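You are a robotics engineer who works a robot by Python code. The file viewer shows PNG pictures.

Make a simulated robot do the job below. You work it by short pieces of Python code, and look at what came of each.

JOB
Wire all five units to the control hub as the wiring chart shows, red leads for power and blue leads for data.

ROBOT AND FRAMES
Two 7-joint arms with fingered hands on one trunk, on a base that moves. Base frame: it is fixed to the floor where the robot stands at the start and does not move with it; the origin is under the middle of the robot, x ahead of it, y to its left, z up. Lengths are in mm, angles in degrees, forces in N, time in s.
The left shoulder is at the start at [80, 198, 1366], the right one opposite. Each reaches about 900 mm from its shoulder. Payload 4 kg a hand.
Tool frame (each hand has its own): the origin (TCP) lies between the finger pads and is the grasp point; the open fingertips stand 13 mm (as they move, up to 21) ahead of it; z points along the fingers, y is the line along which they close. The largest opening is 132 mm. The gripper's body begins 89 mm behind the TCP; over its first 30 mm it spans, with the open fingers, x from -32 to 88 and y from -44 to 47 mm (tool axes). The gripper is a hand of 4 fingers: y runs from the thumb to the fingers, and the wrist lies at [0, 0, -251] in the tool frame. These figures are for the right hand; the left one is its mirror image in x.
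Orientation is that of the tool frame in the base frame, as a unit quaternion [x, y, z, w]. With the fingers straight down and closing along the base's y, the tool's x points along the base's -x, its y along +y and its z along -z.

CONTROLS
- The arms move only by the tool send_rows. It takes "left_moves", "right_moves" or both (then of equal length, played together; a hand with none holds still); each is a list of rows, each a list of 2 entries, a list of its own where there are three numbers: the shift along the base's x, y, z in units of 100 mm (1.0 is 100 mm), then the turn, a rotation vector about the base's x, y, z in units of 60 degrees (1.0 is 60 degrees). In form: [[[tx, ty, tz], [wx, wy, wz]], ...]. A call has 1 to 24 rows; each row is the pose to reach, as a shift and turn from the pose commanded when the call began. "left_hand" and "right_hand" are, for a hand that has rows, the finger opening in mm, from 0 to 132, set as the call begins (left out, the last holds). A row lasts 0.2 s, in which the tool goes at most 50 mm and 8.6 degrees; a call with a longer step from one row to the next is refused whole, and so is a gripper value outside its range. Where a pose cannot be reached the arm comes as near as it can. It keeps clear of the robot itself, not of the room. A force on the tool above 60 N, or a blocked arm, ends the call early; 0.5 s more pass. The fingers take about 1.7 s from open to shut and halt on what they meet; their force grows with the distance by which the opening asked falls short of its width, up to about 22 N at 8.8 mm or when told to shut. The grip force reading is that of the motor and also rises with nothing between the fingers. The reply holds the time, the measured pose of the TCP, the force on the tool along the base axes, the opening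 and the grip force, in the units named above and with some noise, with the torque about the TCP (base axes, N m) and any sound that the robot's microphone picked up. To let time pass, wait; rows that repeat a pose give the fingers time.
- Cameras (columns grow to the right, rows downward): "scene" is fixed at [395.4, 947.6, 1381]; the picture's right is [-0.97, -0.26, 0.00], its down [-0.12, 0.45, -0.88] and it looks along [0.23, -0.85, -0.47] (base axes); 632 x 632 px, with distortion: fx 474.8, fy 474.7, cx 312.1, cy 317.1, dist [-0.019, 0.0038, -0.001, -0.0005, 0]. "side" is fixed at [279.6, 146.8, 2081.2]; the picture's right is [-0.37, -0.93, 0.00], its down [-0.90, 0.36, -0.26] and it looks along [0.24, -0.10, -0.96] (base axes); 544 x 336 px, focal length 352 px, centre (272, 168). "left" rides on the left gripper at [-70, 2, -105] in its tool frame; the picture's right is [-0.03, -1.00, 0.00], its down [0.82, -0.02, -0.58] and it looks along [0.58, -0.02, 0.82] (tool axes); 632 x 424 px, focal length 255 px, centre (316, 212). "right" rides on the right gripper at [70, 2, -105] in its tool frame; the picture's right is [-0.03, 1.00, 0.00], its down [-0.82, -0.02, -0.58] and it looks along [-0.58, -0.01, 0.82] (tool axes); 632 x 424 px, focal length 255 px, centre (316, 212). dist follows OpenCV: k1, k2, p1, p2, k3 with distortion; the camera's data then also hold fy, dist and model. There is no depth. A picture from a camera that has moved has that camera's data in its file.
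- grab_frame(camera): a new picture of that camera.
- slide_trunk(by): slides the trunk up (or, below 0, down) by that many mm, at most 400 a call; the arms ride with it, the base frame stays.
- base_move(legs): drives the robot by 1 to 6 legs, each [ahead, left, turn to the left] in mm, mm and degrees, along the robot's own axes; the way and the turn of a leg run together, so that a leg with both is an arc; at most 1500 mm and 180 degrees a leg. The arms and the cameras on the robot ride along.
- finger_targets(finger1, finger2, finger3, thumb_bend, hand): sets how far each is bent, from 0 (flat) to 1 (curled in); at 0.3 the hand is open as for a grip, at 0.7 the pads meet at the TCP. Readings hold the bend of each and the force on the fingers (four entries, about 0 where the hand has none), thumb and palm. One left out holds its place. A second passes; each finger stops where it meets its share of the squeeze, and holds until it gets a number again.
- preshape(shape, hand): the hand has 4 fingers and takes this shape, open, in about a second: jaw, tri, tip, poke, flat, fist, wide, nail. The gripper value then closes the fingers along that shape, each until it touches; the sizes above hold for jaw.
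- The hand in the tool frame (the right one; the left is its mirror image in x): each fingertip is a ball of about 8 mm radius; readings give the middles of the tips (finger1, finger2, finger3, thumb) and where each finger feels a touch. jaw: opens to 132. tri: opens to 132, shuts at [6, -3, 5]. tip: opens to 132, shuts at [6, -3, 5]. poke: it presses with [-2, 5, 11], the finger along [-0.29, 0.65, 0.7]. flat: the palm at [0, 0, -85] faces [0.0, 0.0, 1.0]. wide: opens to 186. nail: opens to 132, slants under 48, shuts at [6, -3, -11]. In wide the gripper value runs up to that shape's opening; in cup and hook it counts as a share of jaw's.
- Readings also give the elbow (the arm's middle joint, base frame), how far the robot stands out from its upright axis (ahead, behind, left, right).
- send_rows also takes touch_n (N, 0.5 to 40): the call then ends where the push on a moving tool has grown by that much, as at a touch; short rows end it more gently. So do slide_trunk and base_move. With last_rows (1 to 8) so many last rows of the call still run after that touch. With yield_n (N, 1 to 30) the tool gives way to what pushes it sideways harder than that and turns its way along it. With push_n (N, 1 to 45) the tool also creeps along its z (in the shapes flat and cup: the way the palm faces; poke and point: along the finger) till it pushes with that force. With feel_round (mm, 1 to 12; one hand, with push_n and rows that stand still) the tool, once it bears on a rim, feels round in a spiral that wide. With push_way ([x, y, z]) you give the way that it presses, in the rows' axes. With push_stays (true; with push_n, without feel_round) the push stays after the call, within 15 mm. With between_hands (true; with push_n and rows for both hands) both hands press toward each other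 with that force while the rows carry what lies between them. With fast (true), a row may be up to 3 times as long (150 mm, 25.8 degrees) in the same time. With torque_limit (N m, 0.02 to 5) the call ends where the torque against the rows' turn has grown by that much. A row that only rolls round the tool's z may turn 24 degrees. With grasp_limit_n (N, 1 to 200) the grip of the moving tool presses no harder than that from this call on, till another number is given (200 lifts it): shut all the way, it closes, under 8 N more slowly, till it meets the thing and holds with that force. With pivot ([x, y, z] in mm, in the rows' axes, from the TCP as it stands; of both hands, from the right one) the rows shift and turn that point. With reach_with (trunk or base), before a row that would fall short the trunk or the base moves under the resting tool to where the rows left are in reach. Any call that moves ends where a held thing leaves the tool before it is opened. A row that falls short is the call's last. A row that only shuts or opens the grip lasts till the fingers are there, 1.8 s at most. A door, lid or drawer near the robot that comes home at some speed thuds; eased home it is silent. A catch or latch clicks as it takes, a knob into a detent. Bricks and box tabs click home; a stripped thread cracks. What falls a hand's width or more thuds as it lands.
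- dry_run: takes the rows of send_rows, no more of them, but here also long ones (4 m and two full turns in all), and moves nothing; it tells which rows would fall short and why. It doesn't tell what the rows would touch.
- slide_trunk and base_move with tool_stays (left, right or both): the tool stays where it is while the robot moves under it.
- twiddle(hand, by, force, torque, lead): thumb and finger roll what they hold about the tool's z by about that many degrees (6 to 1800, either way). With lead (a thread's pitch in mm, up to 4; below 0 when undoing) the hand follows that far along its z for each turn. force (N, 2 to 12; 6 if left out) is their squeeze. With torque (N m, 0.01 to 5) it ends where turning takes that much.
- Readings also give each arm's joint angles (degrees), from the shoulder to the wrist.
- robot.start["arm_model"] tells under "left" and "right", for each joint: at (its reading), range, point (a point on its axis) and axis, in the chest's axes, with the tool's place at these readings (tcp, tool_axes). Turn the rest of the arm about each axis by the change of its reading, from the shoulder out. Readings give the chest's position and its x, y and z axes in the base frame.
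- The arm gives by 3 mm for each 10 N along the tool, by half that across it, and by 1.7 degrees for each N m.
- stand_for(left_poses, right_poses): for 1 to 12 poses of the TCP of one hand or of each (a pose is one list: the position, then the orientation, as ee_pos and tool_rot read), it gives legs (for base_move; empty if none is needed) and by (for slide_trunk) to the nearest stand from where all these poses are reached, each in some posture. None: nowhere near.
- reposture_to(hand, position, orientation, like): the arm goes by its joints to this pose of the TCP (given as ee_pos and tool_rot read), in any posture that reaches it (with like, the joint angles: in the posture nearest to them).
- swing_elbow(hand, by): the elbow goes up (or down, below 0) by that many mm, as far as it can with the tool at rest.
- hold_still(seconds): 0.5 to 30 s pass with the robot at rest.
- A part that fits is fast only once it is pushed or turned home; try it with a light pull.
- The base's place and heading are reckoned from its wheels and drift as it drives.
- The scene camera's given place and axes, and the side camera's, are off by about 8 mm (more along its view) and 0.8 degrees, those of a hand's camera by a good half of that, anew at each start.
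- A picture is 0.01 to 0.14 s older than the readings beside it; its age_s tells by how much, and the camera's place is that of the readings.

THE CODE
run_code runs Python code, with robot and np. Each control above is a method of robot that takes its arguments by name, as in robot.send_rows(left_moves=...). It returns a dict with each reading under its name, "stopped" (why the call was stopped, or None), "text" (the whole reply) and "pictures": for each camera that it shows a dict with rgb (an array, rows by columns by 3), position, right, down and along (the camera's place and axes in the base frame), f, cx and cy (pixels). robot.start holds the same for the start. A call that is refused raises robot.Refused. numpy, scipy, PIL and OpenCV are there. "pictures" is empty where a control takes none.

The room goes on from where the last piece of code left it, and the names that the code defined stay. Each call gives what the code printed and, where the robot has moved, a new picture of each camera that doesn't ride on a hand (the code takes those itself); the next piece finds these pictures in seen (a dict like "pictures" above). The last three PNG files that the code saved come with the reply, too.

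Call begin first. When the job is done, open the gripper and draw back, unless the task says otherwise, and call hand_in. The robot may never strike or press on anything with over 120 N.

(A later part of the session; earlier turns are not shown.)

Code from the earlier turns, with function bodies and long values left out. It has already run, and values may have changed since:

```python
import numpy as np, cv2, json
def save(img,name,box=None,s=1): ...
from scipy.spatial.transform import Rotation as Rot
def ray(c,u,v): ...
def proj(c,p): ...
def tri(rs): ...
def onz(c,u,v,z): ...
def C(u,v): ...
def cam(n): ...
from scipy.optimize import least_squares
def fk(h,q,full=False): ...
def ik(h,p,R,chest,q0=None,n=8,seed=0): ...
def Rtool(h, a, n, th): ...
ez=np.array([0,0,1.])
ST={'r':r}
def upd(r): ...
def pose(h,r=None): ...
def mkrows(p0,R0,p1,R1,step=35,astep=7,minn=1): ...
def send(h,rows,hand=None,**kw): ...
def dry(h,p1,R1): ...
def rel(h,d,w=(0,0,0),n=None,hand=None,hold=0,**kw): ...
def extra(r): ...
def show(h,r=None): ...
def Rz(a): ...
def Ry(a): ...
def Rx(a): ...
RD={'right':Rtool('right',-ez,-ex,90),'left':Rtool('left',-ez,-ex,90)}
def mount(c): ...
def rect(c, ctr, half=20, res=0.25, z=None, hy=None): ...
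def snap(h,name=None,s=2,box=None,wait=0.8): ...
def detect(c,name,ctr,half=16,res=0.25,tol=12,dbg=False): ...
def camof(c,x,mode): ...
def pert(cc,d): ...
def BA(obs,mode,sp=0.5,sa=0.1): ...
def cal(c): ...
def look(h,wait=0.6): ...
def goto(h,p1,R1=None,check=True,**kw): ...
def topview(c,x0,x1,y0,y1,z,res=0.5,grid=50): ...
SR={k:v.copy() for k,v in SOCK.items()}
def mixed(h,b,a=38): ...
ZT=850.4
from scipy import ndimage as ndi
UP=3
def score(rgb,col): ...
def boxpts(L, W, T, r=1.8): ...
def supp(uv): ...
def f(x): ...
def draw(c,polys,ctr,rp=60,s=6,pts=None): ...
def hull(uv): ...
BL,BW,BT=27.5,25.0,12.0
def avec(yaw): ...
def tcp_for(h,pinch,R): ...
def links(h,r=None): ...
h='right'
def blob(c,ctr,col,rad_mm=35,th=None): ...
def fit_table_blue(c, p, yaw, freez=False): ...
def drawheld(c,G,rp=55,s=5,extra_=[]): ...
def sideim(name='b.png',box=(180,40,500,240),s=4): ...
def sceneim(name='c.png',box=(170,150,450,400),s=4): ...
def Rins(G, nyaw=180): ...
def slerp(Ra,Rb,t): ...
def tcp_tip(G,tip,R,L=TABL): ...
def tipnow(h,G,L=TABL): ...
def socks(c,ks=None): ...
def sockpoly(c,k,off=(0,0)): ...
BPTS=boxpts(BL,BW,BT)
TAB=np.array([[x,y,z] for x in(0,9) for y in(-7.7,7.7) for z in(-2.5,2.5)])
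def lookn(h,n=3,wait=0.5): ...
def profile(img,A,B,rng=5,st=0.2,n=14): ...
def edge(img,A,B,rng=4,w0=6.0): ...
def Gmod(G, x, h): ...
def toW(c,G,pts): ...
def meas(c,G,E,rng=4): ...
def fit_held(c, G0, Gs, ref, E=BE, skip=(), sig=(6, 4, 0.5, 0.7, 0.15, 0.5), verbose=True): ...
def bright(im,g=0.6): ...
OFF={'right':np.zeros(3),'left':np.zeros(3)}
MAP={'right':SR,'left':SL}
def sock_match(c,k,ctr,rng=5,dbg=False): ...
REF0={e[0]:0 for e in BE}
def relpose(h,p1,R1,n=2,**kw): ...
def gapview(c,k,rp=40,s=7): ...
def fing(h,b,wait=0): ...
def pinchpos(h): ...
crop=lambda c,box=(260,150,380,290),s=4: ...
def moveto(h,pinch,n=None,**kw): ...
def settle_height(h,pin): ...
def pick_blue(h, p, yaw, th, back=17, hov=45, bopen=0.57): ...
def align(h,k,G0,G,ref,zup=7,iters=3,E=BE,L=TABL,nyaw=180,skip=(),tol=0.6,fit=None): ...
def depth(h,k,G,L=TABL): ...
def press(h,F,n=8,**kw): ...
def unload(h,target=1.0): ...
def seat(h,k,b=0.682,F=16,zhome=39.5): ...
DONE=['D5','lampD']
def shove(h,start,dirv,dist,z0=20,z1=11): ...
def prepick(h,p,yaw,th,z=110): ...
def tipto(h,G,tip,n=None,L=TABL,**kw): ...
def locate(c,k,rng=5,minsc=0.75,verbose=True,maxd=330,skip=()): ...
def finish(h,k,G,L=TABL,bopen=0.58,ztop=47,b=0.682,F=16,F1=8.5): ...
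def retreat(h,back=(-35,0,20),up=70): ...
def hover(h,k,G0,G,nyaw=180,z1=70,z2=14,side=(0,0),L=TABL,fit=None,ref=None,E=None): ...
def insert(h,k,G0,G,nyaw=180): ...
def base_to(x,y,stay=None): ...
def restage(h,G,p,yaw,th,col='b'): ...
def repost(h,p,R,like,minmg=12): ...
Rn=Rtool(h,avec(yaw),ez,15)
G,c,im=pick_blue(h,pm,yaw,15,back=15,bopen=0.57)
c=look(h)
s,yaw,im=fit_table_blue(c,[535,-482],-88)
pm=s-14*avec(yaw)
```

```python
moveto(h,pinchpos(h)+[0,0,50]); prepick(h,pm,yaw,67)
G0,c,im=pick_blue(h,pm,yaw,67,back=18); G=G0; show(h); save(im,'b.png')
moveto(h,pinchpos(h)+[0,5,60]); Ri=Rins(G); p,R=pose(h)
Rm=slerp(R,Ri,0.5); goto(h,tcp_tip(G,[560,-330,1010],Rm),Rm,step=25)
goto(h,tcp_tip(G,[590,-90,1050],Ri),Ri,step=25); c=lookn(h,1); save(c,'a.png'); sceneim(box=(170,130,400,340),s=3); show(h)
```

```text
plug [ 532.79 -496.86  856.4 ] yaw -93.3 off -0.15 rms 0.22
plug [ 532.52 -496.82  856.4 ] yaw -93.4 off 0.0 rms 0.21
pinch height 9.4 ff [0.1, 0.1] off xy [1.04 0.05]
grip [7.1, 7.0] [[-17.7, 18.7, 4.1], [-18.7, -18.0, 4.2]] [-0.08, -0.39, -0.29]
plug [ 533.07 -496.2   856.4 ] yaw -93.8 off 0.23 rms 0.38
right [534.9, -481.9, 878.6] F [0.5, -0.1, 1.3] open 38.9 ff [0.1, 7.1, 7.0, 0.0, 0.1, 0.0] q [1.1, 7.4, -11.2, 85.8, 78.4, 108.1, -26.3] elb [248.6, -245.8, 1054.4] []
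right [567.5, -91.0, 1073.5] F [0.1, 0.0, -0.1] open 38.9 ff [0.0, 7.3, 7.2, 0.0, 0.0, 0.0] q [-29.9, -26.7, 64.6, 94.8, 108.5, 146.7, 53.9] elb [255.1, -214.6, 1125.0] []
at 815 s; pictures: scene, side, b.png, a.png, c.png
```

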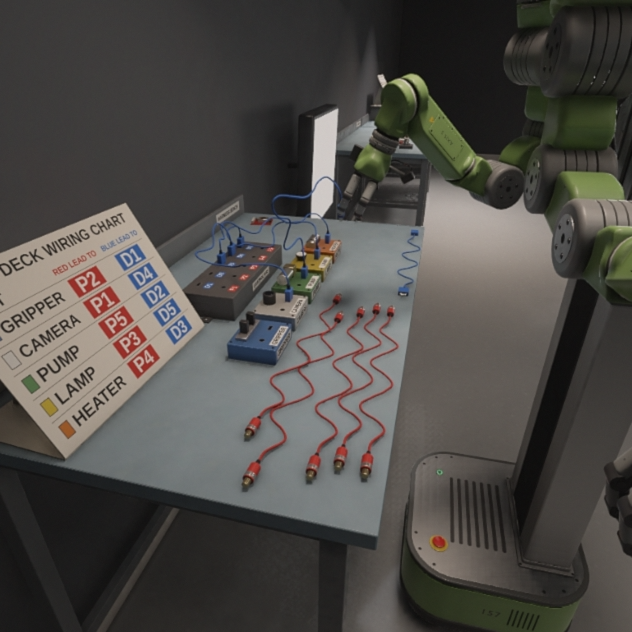

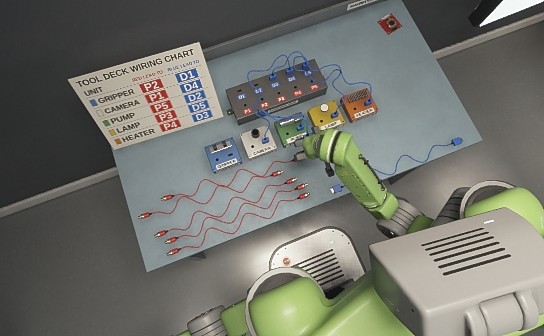

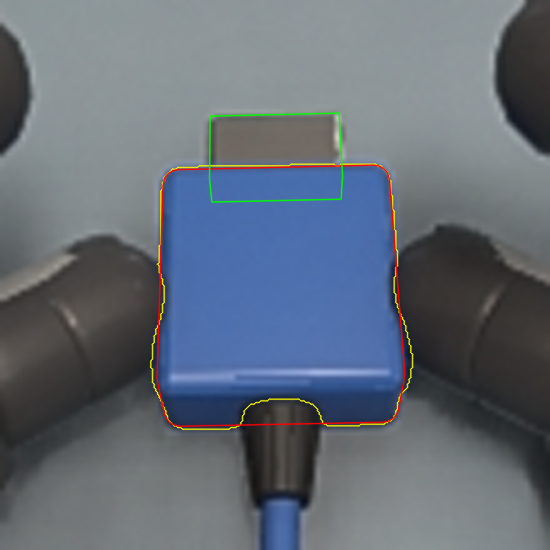

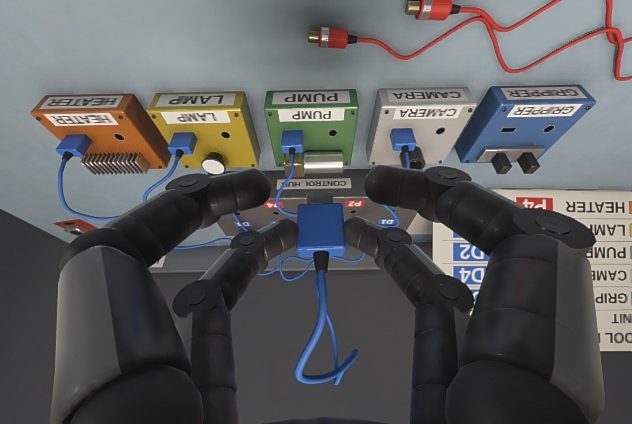

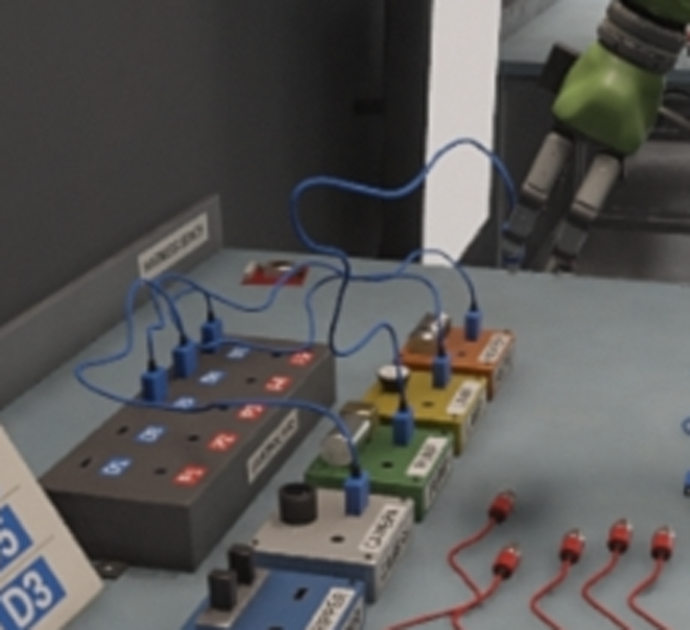

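```python
goto(h,tcp_tip(G,[680,-10,1060],Ri),Ri,step=20); base_to(215,30,stay='right')
goto(h,tcp_tip(G,[790,-20,1040],Ri),Ri,step=20); c=lookn(h,1); save(c,'b.png')
goto(h,tcp_tip(G,[850,-45,985],Ri),Ri,step=15); c=lookn(h,2); save(c,'a.png'); sceneim(box=(170,130,400,340),s=3); show(h); sp,sy,ob=locate(c,'D2',rng=12); G=fit_held(c,G0,G,REF0)
```

```text
base [217.1, 30.2, -0.4] None []
right [826.6, -45.7, 1009.2] F [0.3, 0.8, 0.3] open 38.9 ff [0.0, 7.2, 7.2, 0.1, 0.0, 0.0] q [-15.9, 7.6, 36.7, 75.1, 132.7, 120.0, 62.9] elb [454.1, -123.5, 1120.4] []
sock D2 off [-0.16 -9.49  0.04 -0.7 ] [('D1', 0.82), ('D2', 0.74), ('P3', 0.95), ('P4', 0.95)] res 0.3
held: pitch,yaw,ax,lat,nrm,roll [ 4.48  0.39  0.09  0.09  0.04 -0.05] res [ 0.1  0.2 -0.3 -0.1  0.1 -0.1  0.1 -0.1 -1.9  0.1  1.2 -1.3]
at 826 s; pictures: scene, side, b.png, a.png, c.png
```

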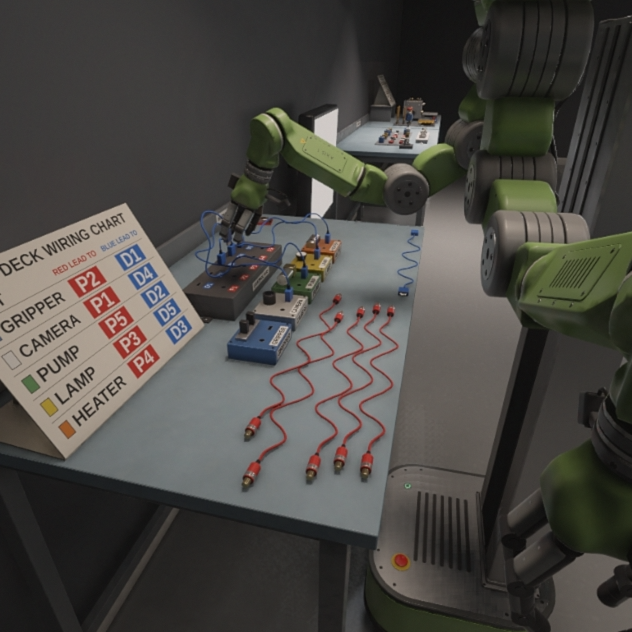

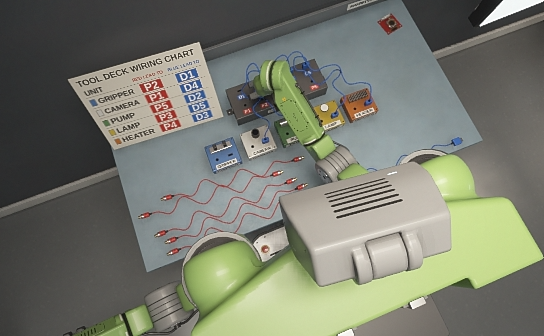

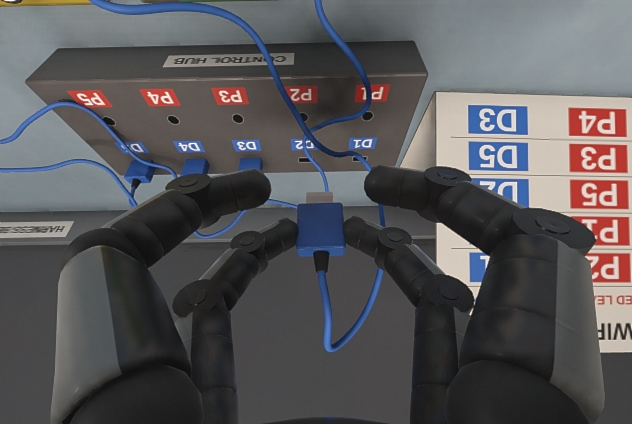

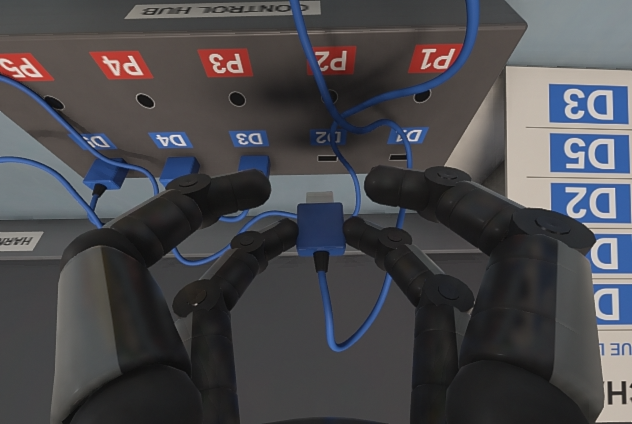

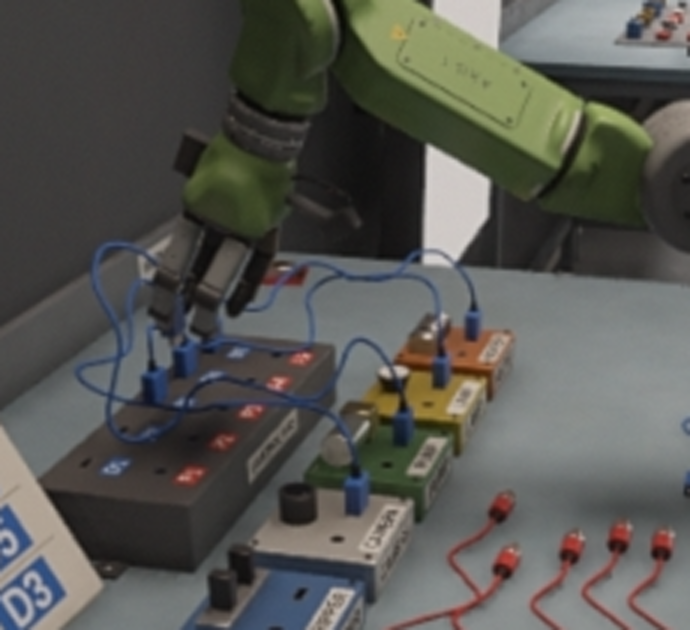

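```python
k='D2'; OFF[h]=sp-SR[k]; Ri=Rins(G,180+sy)
goto(h,tcp_tip(G,sp+[-45,-45,60],Ri),Ri,step=15); tipto(h,G,sp+[-42,-45,8],touch_n=3); c=lookn(h,1); ims=[c['rgb']]
tipto(h,G,sp+[-36,12,8],touch_n=3); c=lookn(h,1); ims.append(c['rgb'])
tipto(h,G,sp+[0,8,8],touch_n=3); tipto(h,G,sp+[0,0,8],touch_n=3); c=lookn(h,2); save(np.hstack(ims),'b.png'); save(c,'a.png',s=1.5); sceneim(box=(170,170,360,340),s=4)
sp,sy,ob=locate(c,k); G=fit_held(c,G0,G,REF0); print(tipnow(h,G)-sp)
```

```text
sock D2 off [ 0.23 -9.14 -0.53 -0.65] [('P1', 0.84), ('D2', 0.58), ('P3', 0.95)] res 0.5
held: pitch,yaw,ax,lat,nrm,roll [5.13 0.46 0.02 0.12 0.04 0.02] res [-0.1 -0.1  0.7 -0.1  0.  -0.3  0.2 -0.1 -0.2  0.2  0.8 -0.8]
[-1.88  0.73  8.39]
at 837 s; pictures: scene, side, b.png, a.png, c.png
```

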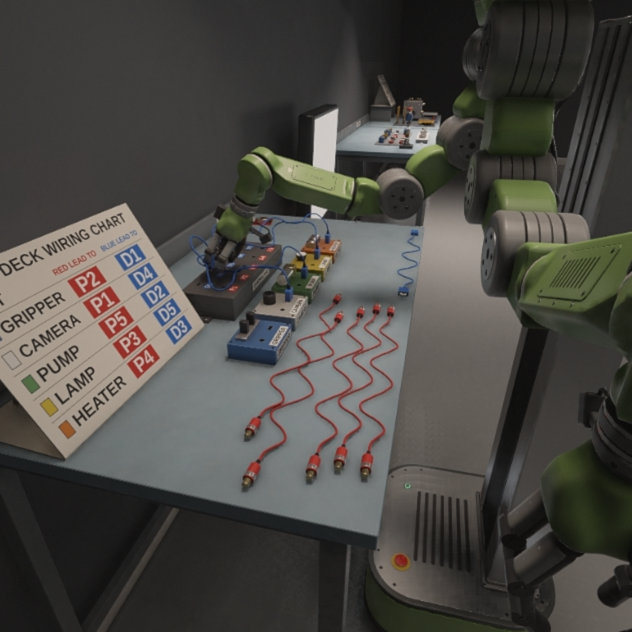

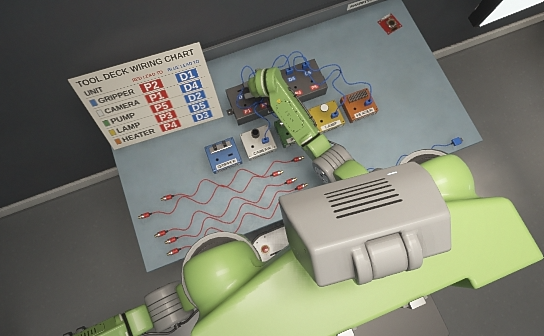

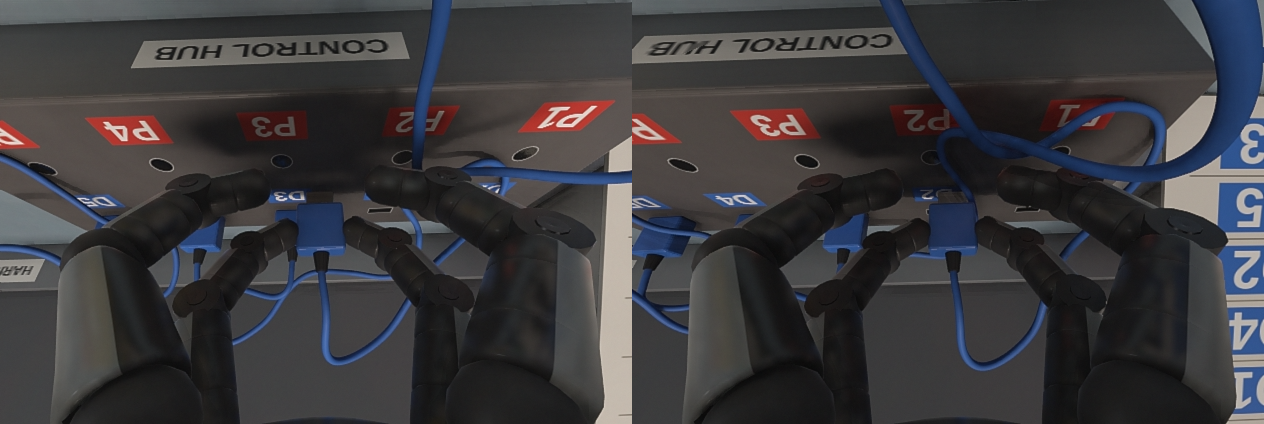

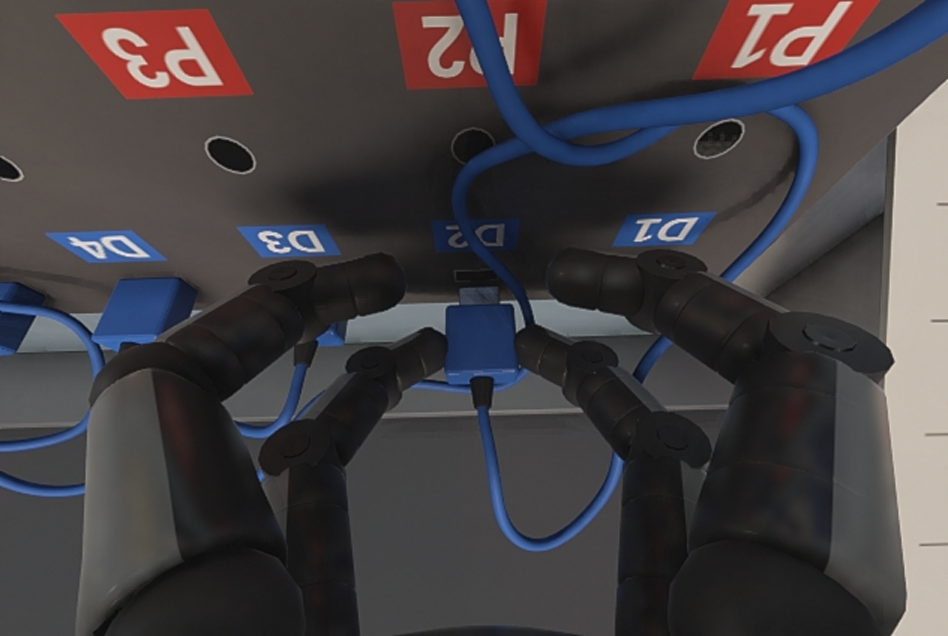

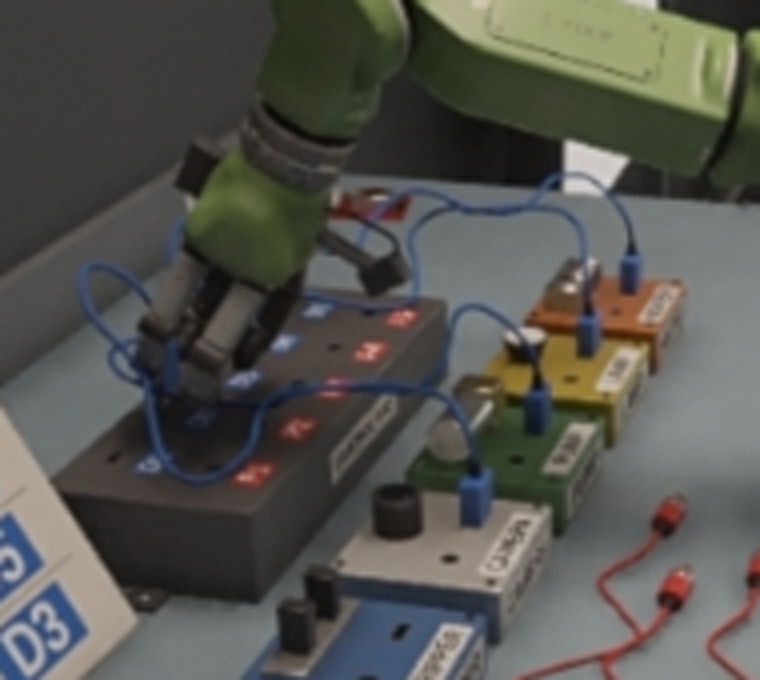

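```python
G,c,sp=align(h,k,G0,G,REF0,zup=5,iters=2,tol=0.8); im1=crop(c,(250,130,390,280),4)
press(h,5,n=12); e,c,sp=depth(h,k,G); save(np.hstack([im1,crop(c,(250,130,390,280),4)]),'b.png')
```

```text
held: pitch,yaw,ax,lat,nrm,roll [5.09 0.46 0.03 0.12 0.04 0.02] res [-0.1 -0.1  0.7 -0.1  0.  -0.3  0.2 -0.1 -0.2  0.2  0.8 -0.8]
  err [-1.88  0.79  8.35] angle 0.62 n ['P1', 'D2', 'P3']
held: pitch,yaw,ax,lat,nrm,roll [ 4.02  0.36  0.26  0.1   0.06 -0.  ] res [ 0.1  0.3 -0.5 -0.1  0.1 -0.1  0.1 -0.1 -0.2  0.2  1.  -1.6]
  err [ 0.5  -0.32  4.56] angle 0.54 n ['P1', 'P3']
  press 5 None []
  tip-sock [ 0.63 -0.35 -3.82] F [-0.11, 0.11, 4.74] ff [0.0, 8.4, 8.1, 0.0, 0.0, 0.0] n 2
at 842 s; pictures: scene, side, b.png
```

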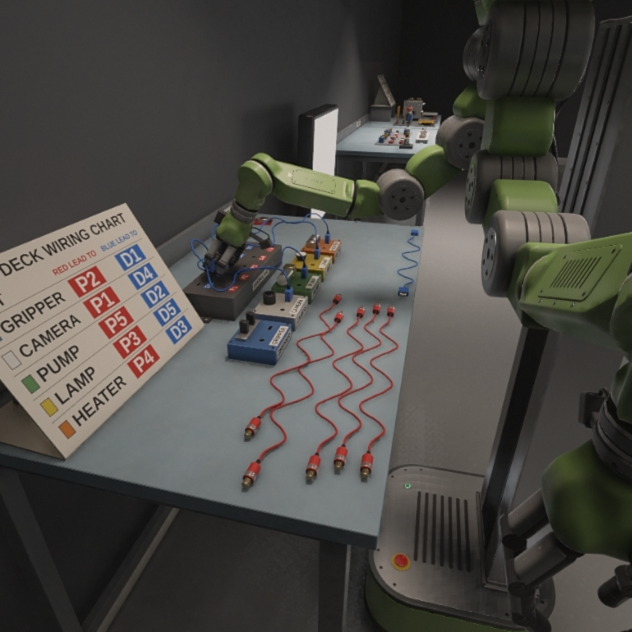

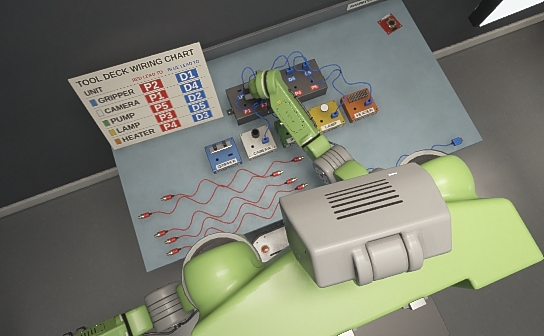

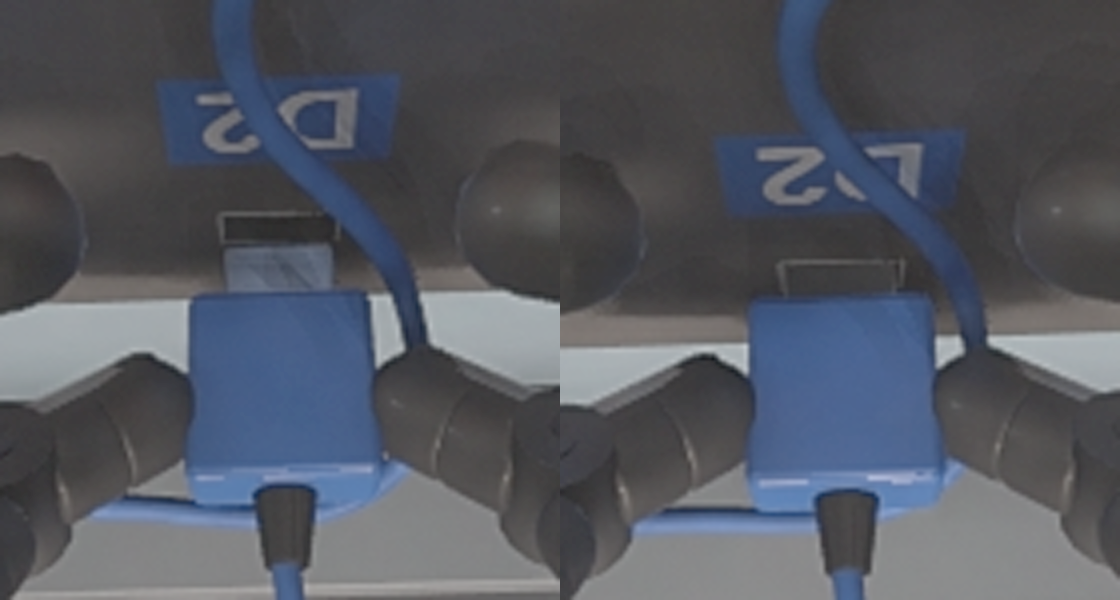

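```python
ok=finish(h,k,G,bopen=0.592); save(look(h,0),'c.png')
```

```text
press 8.5 None []
  tip-sock [ 2.49  0.58 -7.26] F [-1.14, -0.26, 7.5] ff [0.0, 8.8, 8.9, 0.1, 0.0, 0.0] n 0
  over top [-1.42  1.03 47.33]
  tips [[-17.7, 11.8, 5.6], [-17.4, -11.9, 4.7]] [0.0, 0.1]
  press 5 None []
  press 16 None ['heard: snap']
  pinch-sock [ 0.69  0.43 38.18] F [-2.51, -1.29, 18.33] [0.1, 9.9, 12.0, 0.1, 0.0, 0.0] ['heard: snap']
STOPPED stopped in row 2 (right hand): the held thing left the tool; the commanded pose is now the measured one
seated True
at 865 s; pictures: scene, side, a.png, c.png
```

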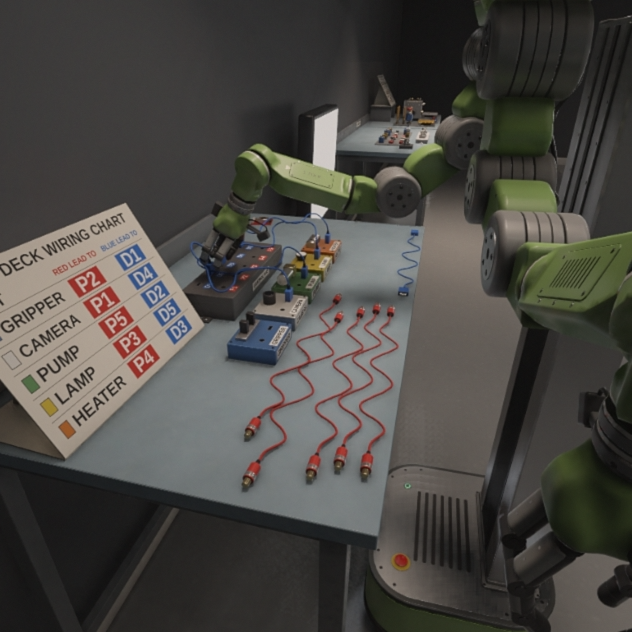

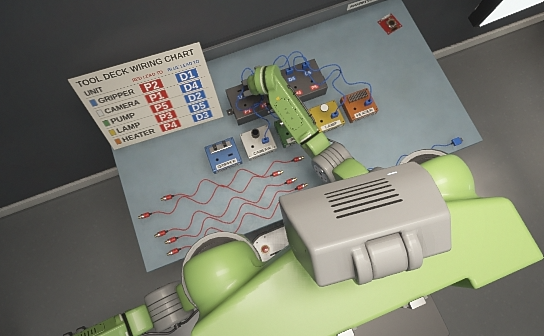

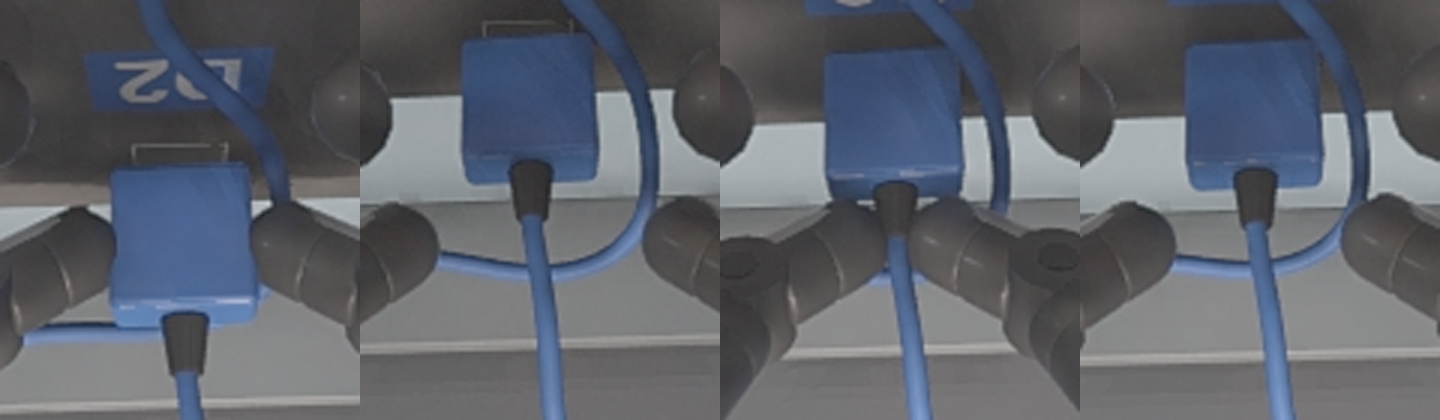

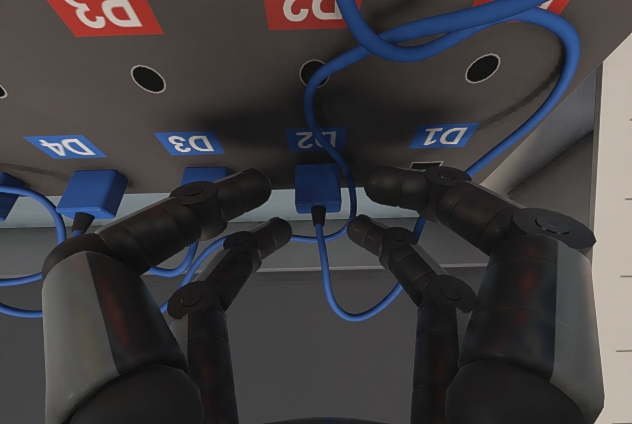

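```python
retreat(h,(-25,0,40),90); c=look(h); save(c,'a.png')
goto(h,[700,-100,1110],Ry(-35)@RD[h]); sceneim(box=(170,170,360,340),s=4); base_to(80,-200)
p,R=pose(h); print(p)
repost(h,[520,-200,1080],Rtool(h,avec(85),ez,50),[1,-19,57,60,103,-114,18])
prepick(h,[441,-158],90,62); c=look(h); save(c,'b.png'); s,yaw,im=fit_table_blue(c,[441,-158],90)
```

```text
base [82.5, -195.6, -0.4] None []
[ 564.9 -331.2 1109.7]
ik (np.float64(0.0), 23, array([  -0.,  -30.,   72.,   75.,   98., -129.,   70.]))
right [520.0, -200.3, 1080.2] F [-0.1, 0.7, -0.4] open 38.7 ff [0.0, 0.0, 0.0, 0.0, 0.0, 0.0] q [-0.6, -26.6, 64.6, 80.7, 99.9, -131.3, 73.3] elb [216.8, -394.2, 1126.1] []
plug [ 428.97 -145.05  856.4 ] yaw 85.2 off -8.26 rms 3.02
at 880 s; pictures: scene, side, a.png, c.png, b.png
```

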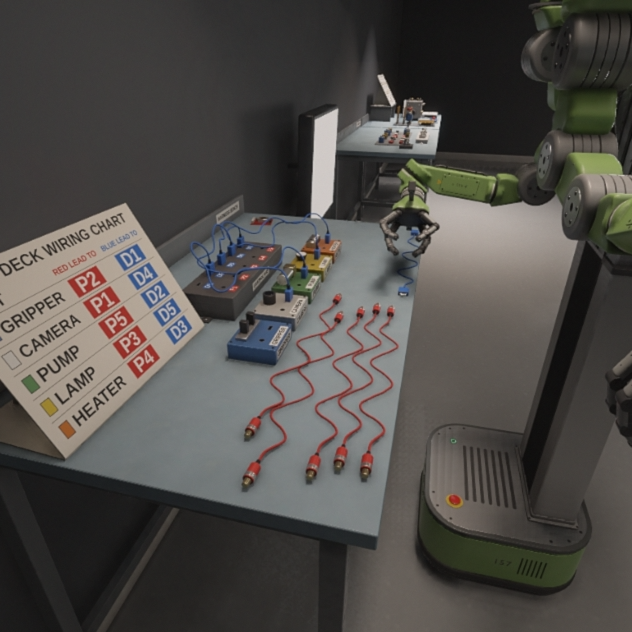

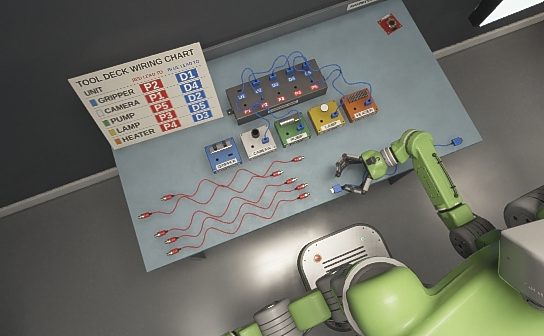

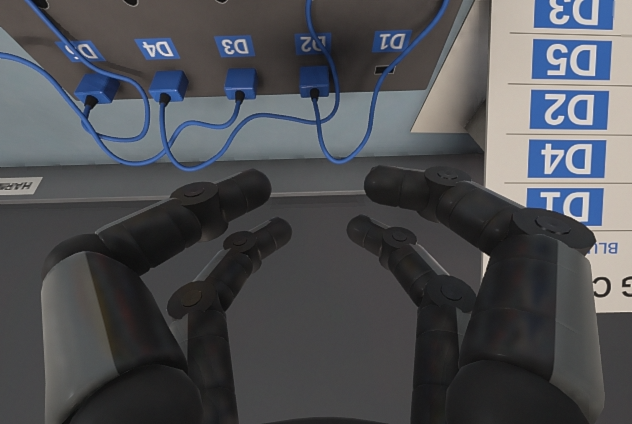

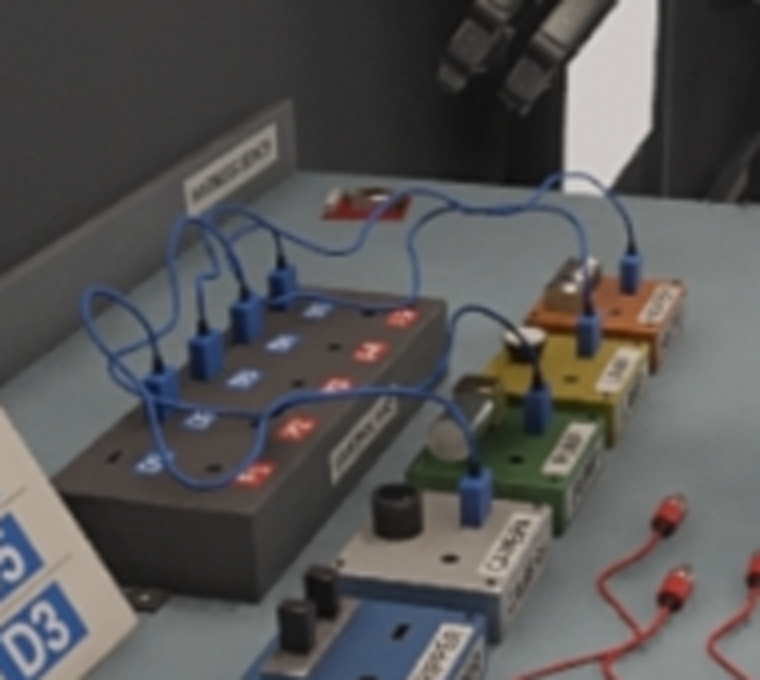

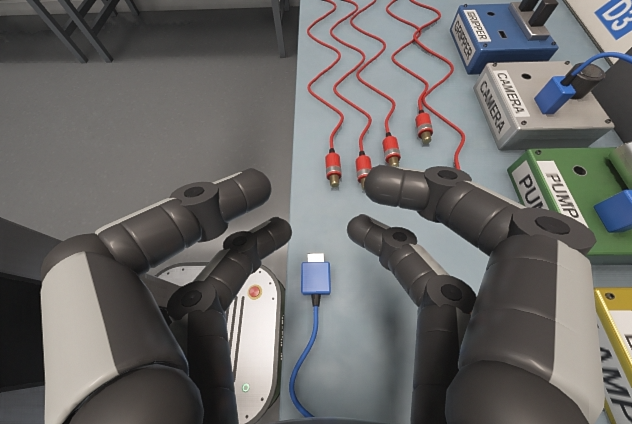

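```python
def blob(c,ctr,col,rad_mm=35,th=None):
    uv=proj(c,ctr); d=(np.array(ctr)-c['position'])@c['along']; rp=int(rad_mm*c['f']/d*1.3)
    u0,v0=max(0,int(uv[0])-rp),max(0,int(uv[1])-rp); u1,v1=min(632,int(uv[0])+rp),min(424,int(uv[1])+rp)
    crop_=cv2.resize(c['rgb'][v0:v1,u0:u1],None,fx=UP,fy=UP,interpolation=cv2.INTER_CUBIC)
    s=cv2.GaussianBlur(score(crop_,col),(0,0),1.5)
    bg=np.percentile(s,70); fg=np.percentile(s,97.5); th=th or max(0.18,bg+0.42*(fg-bg))
    m=ndi.binary_fill_holes(s>th).astype(np.uint8)
    k=max(3,int(6.5*c['f']/d*UP))|1
    mo=cv2.morphologyEx(m,cv2.MORPH_OPEN,cv2.getStructuringElement(cv2.MORPH_ELLIPSE,(k,k)))
    n,lab,st,cen=cv2.connectedComponentsWithStats(mo)
    if n<2: return None
    q=(uv-[u0,v0])*UP; i=1+np.argmin(np.linalg.norm(cen[1:]-q,axis=1))
    mm=(cv2.dilate((lab==i).astype(np.uint8),np.ones((k//3|1,k//3|1)))&m)
    cn=max(cv2.findContours(mm,cv2.RETR_EXTERNAL,cv2.CHAIN_APPROX_NONE)[0],key=len)[:,0]
    return (cn+.5)/UP-.5+[u0,v0]
def fit_table_blue(c,p,yaw,freez=False):
    b=blob(c,[p[0],p[1],ZT+8],'b'); m=onz(c,*b.mean(0),ZT+8); s0=m+avec(yaw)*BL/2
    def f(x): return np.r_[supp(proj(c,BPTS@Rz(x[2]).T+[x[0],x[1],ZT+BT/2+x[4]]))+x[3]-supp(b),(x[3]-0.2)*2,x[4]*(0.3 if freez else 30)]
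    o=least_squares(f,[s0[0],s0[1],yaw,0.2,0],loss='soft_l1',f_scale=0.4); x=o.x
    s=np.array([x[0],x[1],ZT+BT/2+x[4]]); R=Rz(x[2])
    im=draw(c,[(b,(255,255,0)),(hull(proj(c,BPTS@R.T+s)),(255,0,0)),(hull(proj(c,TAB@R.T+s)),(0,255,0))],s-R[:,0]*12,55,5)
    print('plug',s,'yaw',round(x[2],1),'off',round(x[3],2),'rms',o.fun.std().round(2))
    if o.fun.std()>1.2 or abs(x[3])>2: save(im,'a.png'); raise RuntimeError('bad fit')
    return s,x[2],im
s,yaw,im=fit_table_blue(c,[441,-158],90); pm=s-14*avec(yaw)
G0,c,im=pick_blue(h,pm,yaw,62,back=18); G=G0; show(h); save(im,'b.png')
moveto(h,pinchpos(h)+[10,0,60]); Ri=Rins(G); p,R=pose(h)
Rm=slerp(R,Ri,0.55); goto(h,tcp_tip(G,[540,-90,960],Rm),Rm,step=20); base_to(120,-40,stay='right')
goto(h,tcp_tip(G,[590,60,970],Ri),Ri,step=20); c=lookn(h,1); save(c,'a.png'); sideim('c.png',box=(160,40,480,240),s=3)
sp,sy,ob=locate(c,'gripD',rng=14)
```

```text
plug [ 436.5  -147.06  856.4 ] yaw 89.4 off -0.01 rms 0.13
plug [ 435.45 -146.39  856.4 ] yaw 89.4 off 0.02 rms 0.19
plug [ 437.6  -146.48  856.4 ] yaw 89.4 off 0.06 rms 0.24
pinch height 10.4 ff [0.0, 0.1] off xy [-1.21  0.47]
grip [7.2, 7.1] [[-18.1, 19.0, 3.5], [-17.9, -18.9, 3.9]] [0.01, -0.3, 0.74]
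plug [ 436.57 -148.16  856.4 ] yaw 89.0 off 0.19 rms 0.79
right [436.3, -159.9, 878.9] F [-0.7, 0.9, 0.6] open 38.8 ff [0.2, 7.2, 7.1, 0.0, 0.0, 0.1] q [-2.8, -28.6, 35.2, 75.2, 93.4, -100.4, 25.4] elb [136.1, -395.2, 1077.9] []
base [119.0, -44.1, -0.5] None []
sock gripD off [  3.8  -21.26  -2.74   2.25] [('gripD', 0.55), ('camP', 0.98), ('P3', 0.88)] res 32.9
at 901 s; pictures: scene, side, b.png, a.png, c.png
```

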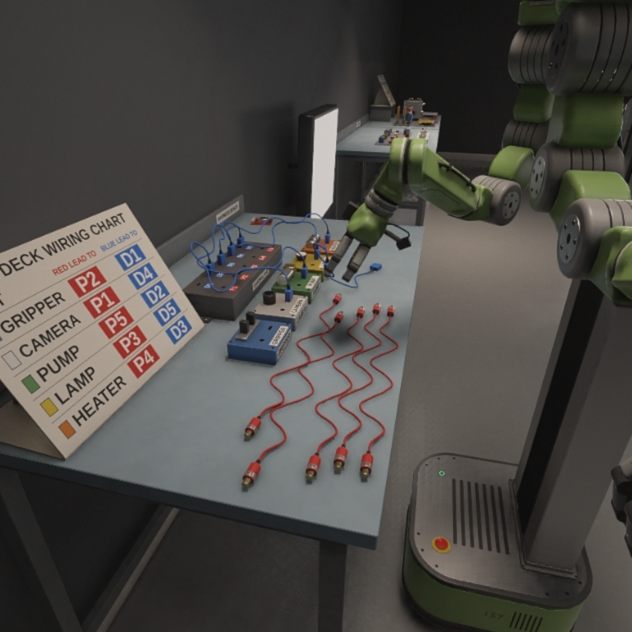

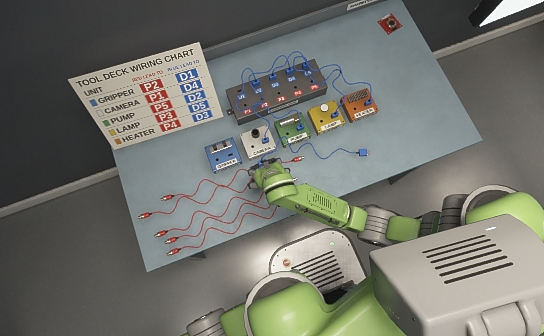

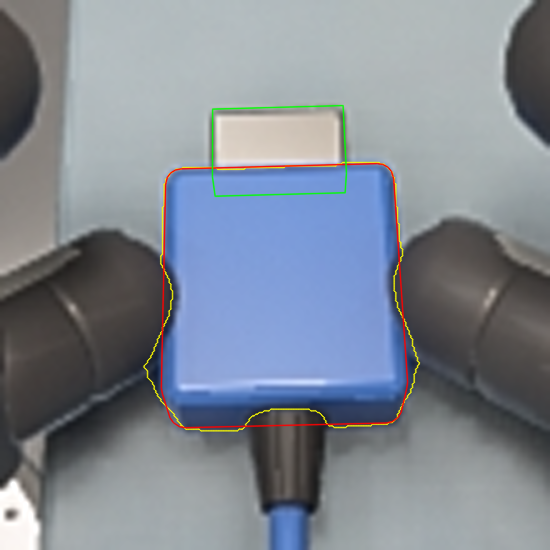

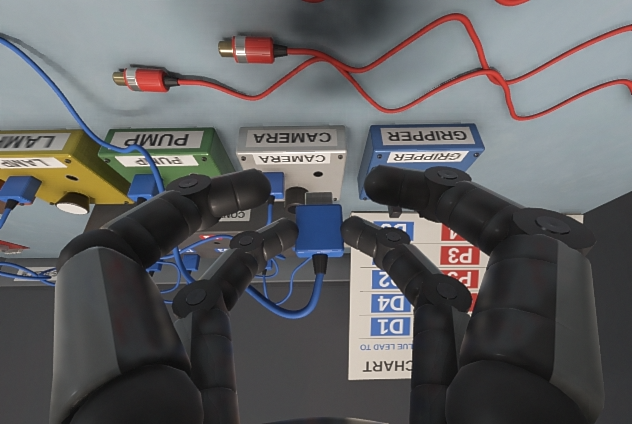

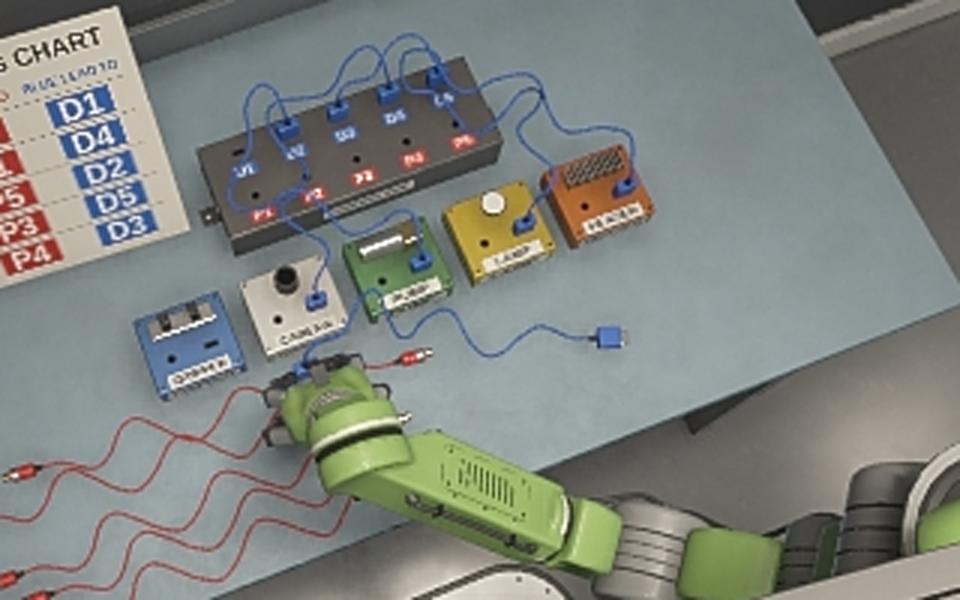

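```python
def locate(c,k,rng=5,minsc=0.75,verbose=True,maxd=330,skip=()):
    h=c['h']; M=MAP[h]; ob=[]
    for kk in M:
        if kk in skip or kk in DONE or np.linalg.norm(M[kk]-M[k])>maxd: continue
        o_,d_=ray(c,*proj(c,M[kk]+OFF[h]))
        if -d_[2]<0.12: continue
        m=sock_match(c,kk,M[kk]+OFF[h],rng)
        if m and m[1]>(0.5 if (kk==k and rng<=5) else minsc): ob.append((kk,)+m)
    while True:
        def f(x): return np.concatenate([(proj(c,M[k]+Rz(x[3])@(M[kk]-M[k])+x[:3])-uv)/((0.15 if kk==k else 0.2+0.002*np.linalg.norm(M[kk]-M[k]))*(1 if s_>0.85 else 2)) for kk,uv,s_ in ob]+[(x[:3]-OFF[h])/([1,1,1] if rng<=5 else [3,4,1]),[(x[3]-YAW[h])/0.3]])
        o=least_squares(f,np.r_[OFF[h],YAW[h]],loss='soft_l1')
        if not ob: break
        e=np.abs(o.fun[:-4]).reshape(-1,2).max(1)
        if e.max()<3.5: break
        ob.pop(int(np.argmax(e*np.array([1.5-s_ for _,_,s_ in ob]))))
    if verbose: print('sock',k,'off',o.x,[(kk,round(s_,2)) for kk,_,s_ in ob],'res',np.abs(o.fun[:-4]).max().round(1) if ob else None)
    return M[k]+o.x[:3],o.x[3],ob
YAW={'right':-0.6,'left':-0.6}
goto(h,tcp_tip(G,[560,170,960],Ri),Ri,step=20); show(h)
k='gripD'; G,c,sp=hover(h,k,G0,G,side=(-20,0)); show(h); save(c,'a.png'); sideim('c.png',box=(160,40,480,240),s=3)
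```

```text
right [537.5, 169.6, 981.2] F [0.2, 0.9, 0.4] open 38.8 ff [0.1, 7.2, 7.2, 0.1, 0.0, 0.0] q [-62.1, 8.5, 35.0, 67.8, 15.3, -118.5, 5.6] elb [273.9, -94.5, 1123.1] []
sock gripD off [ 6.02 -6.71  0.55 -0.91] [('gripP', 0.9), ('gripD', 0.89), ('camP', 0.98), ('pumpP', 0.92)] res 0.5
held: pitch,yaw,ax,lat,nrm,roll [ 4.66 -0.58 -0.14  0.07 -0.01 -0.05] res [-0.1  0.  -2.  -0.   0.  -0.1  0.2 -0.3  0.2 -0.2  0.4 -0.2]
sock gripD off [ 5.66 -7.11 -0.08 -0.83] [('P2', 0.85)] res 0.5
held: pitch,yaw,ax,lat,nrm,roll [ 4.3  -0.16 -0.12  0.06  0.02 -0.02] res [-0.   0.3 -0.9 -0.1  0.1 -0.2  0.4 -0.1  0.2 -0.4  0.3 -0.5]
[ 0.07 -1.08 14.59] [-0.22, 0.07, -0.23]
right [667.1, 143.8, 919.8] F [0.3, 0.0, 0.2] open 38.8 ff [0.0, 7.2, 7.2, 0.0, 0.0, 0.0] q [-50.0, 22.0, 20.8, 54.5, 1.1, -91.4, -10.7] elb [329.2, -85.8, 1126.6] []
at 907 s; pictures: scene, side, a.png, c.png
```

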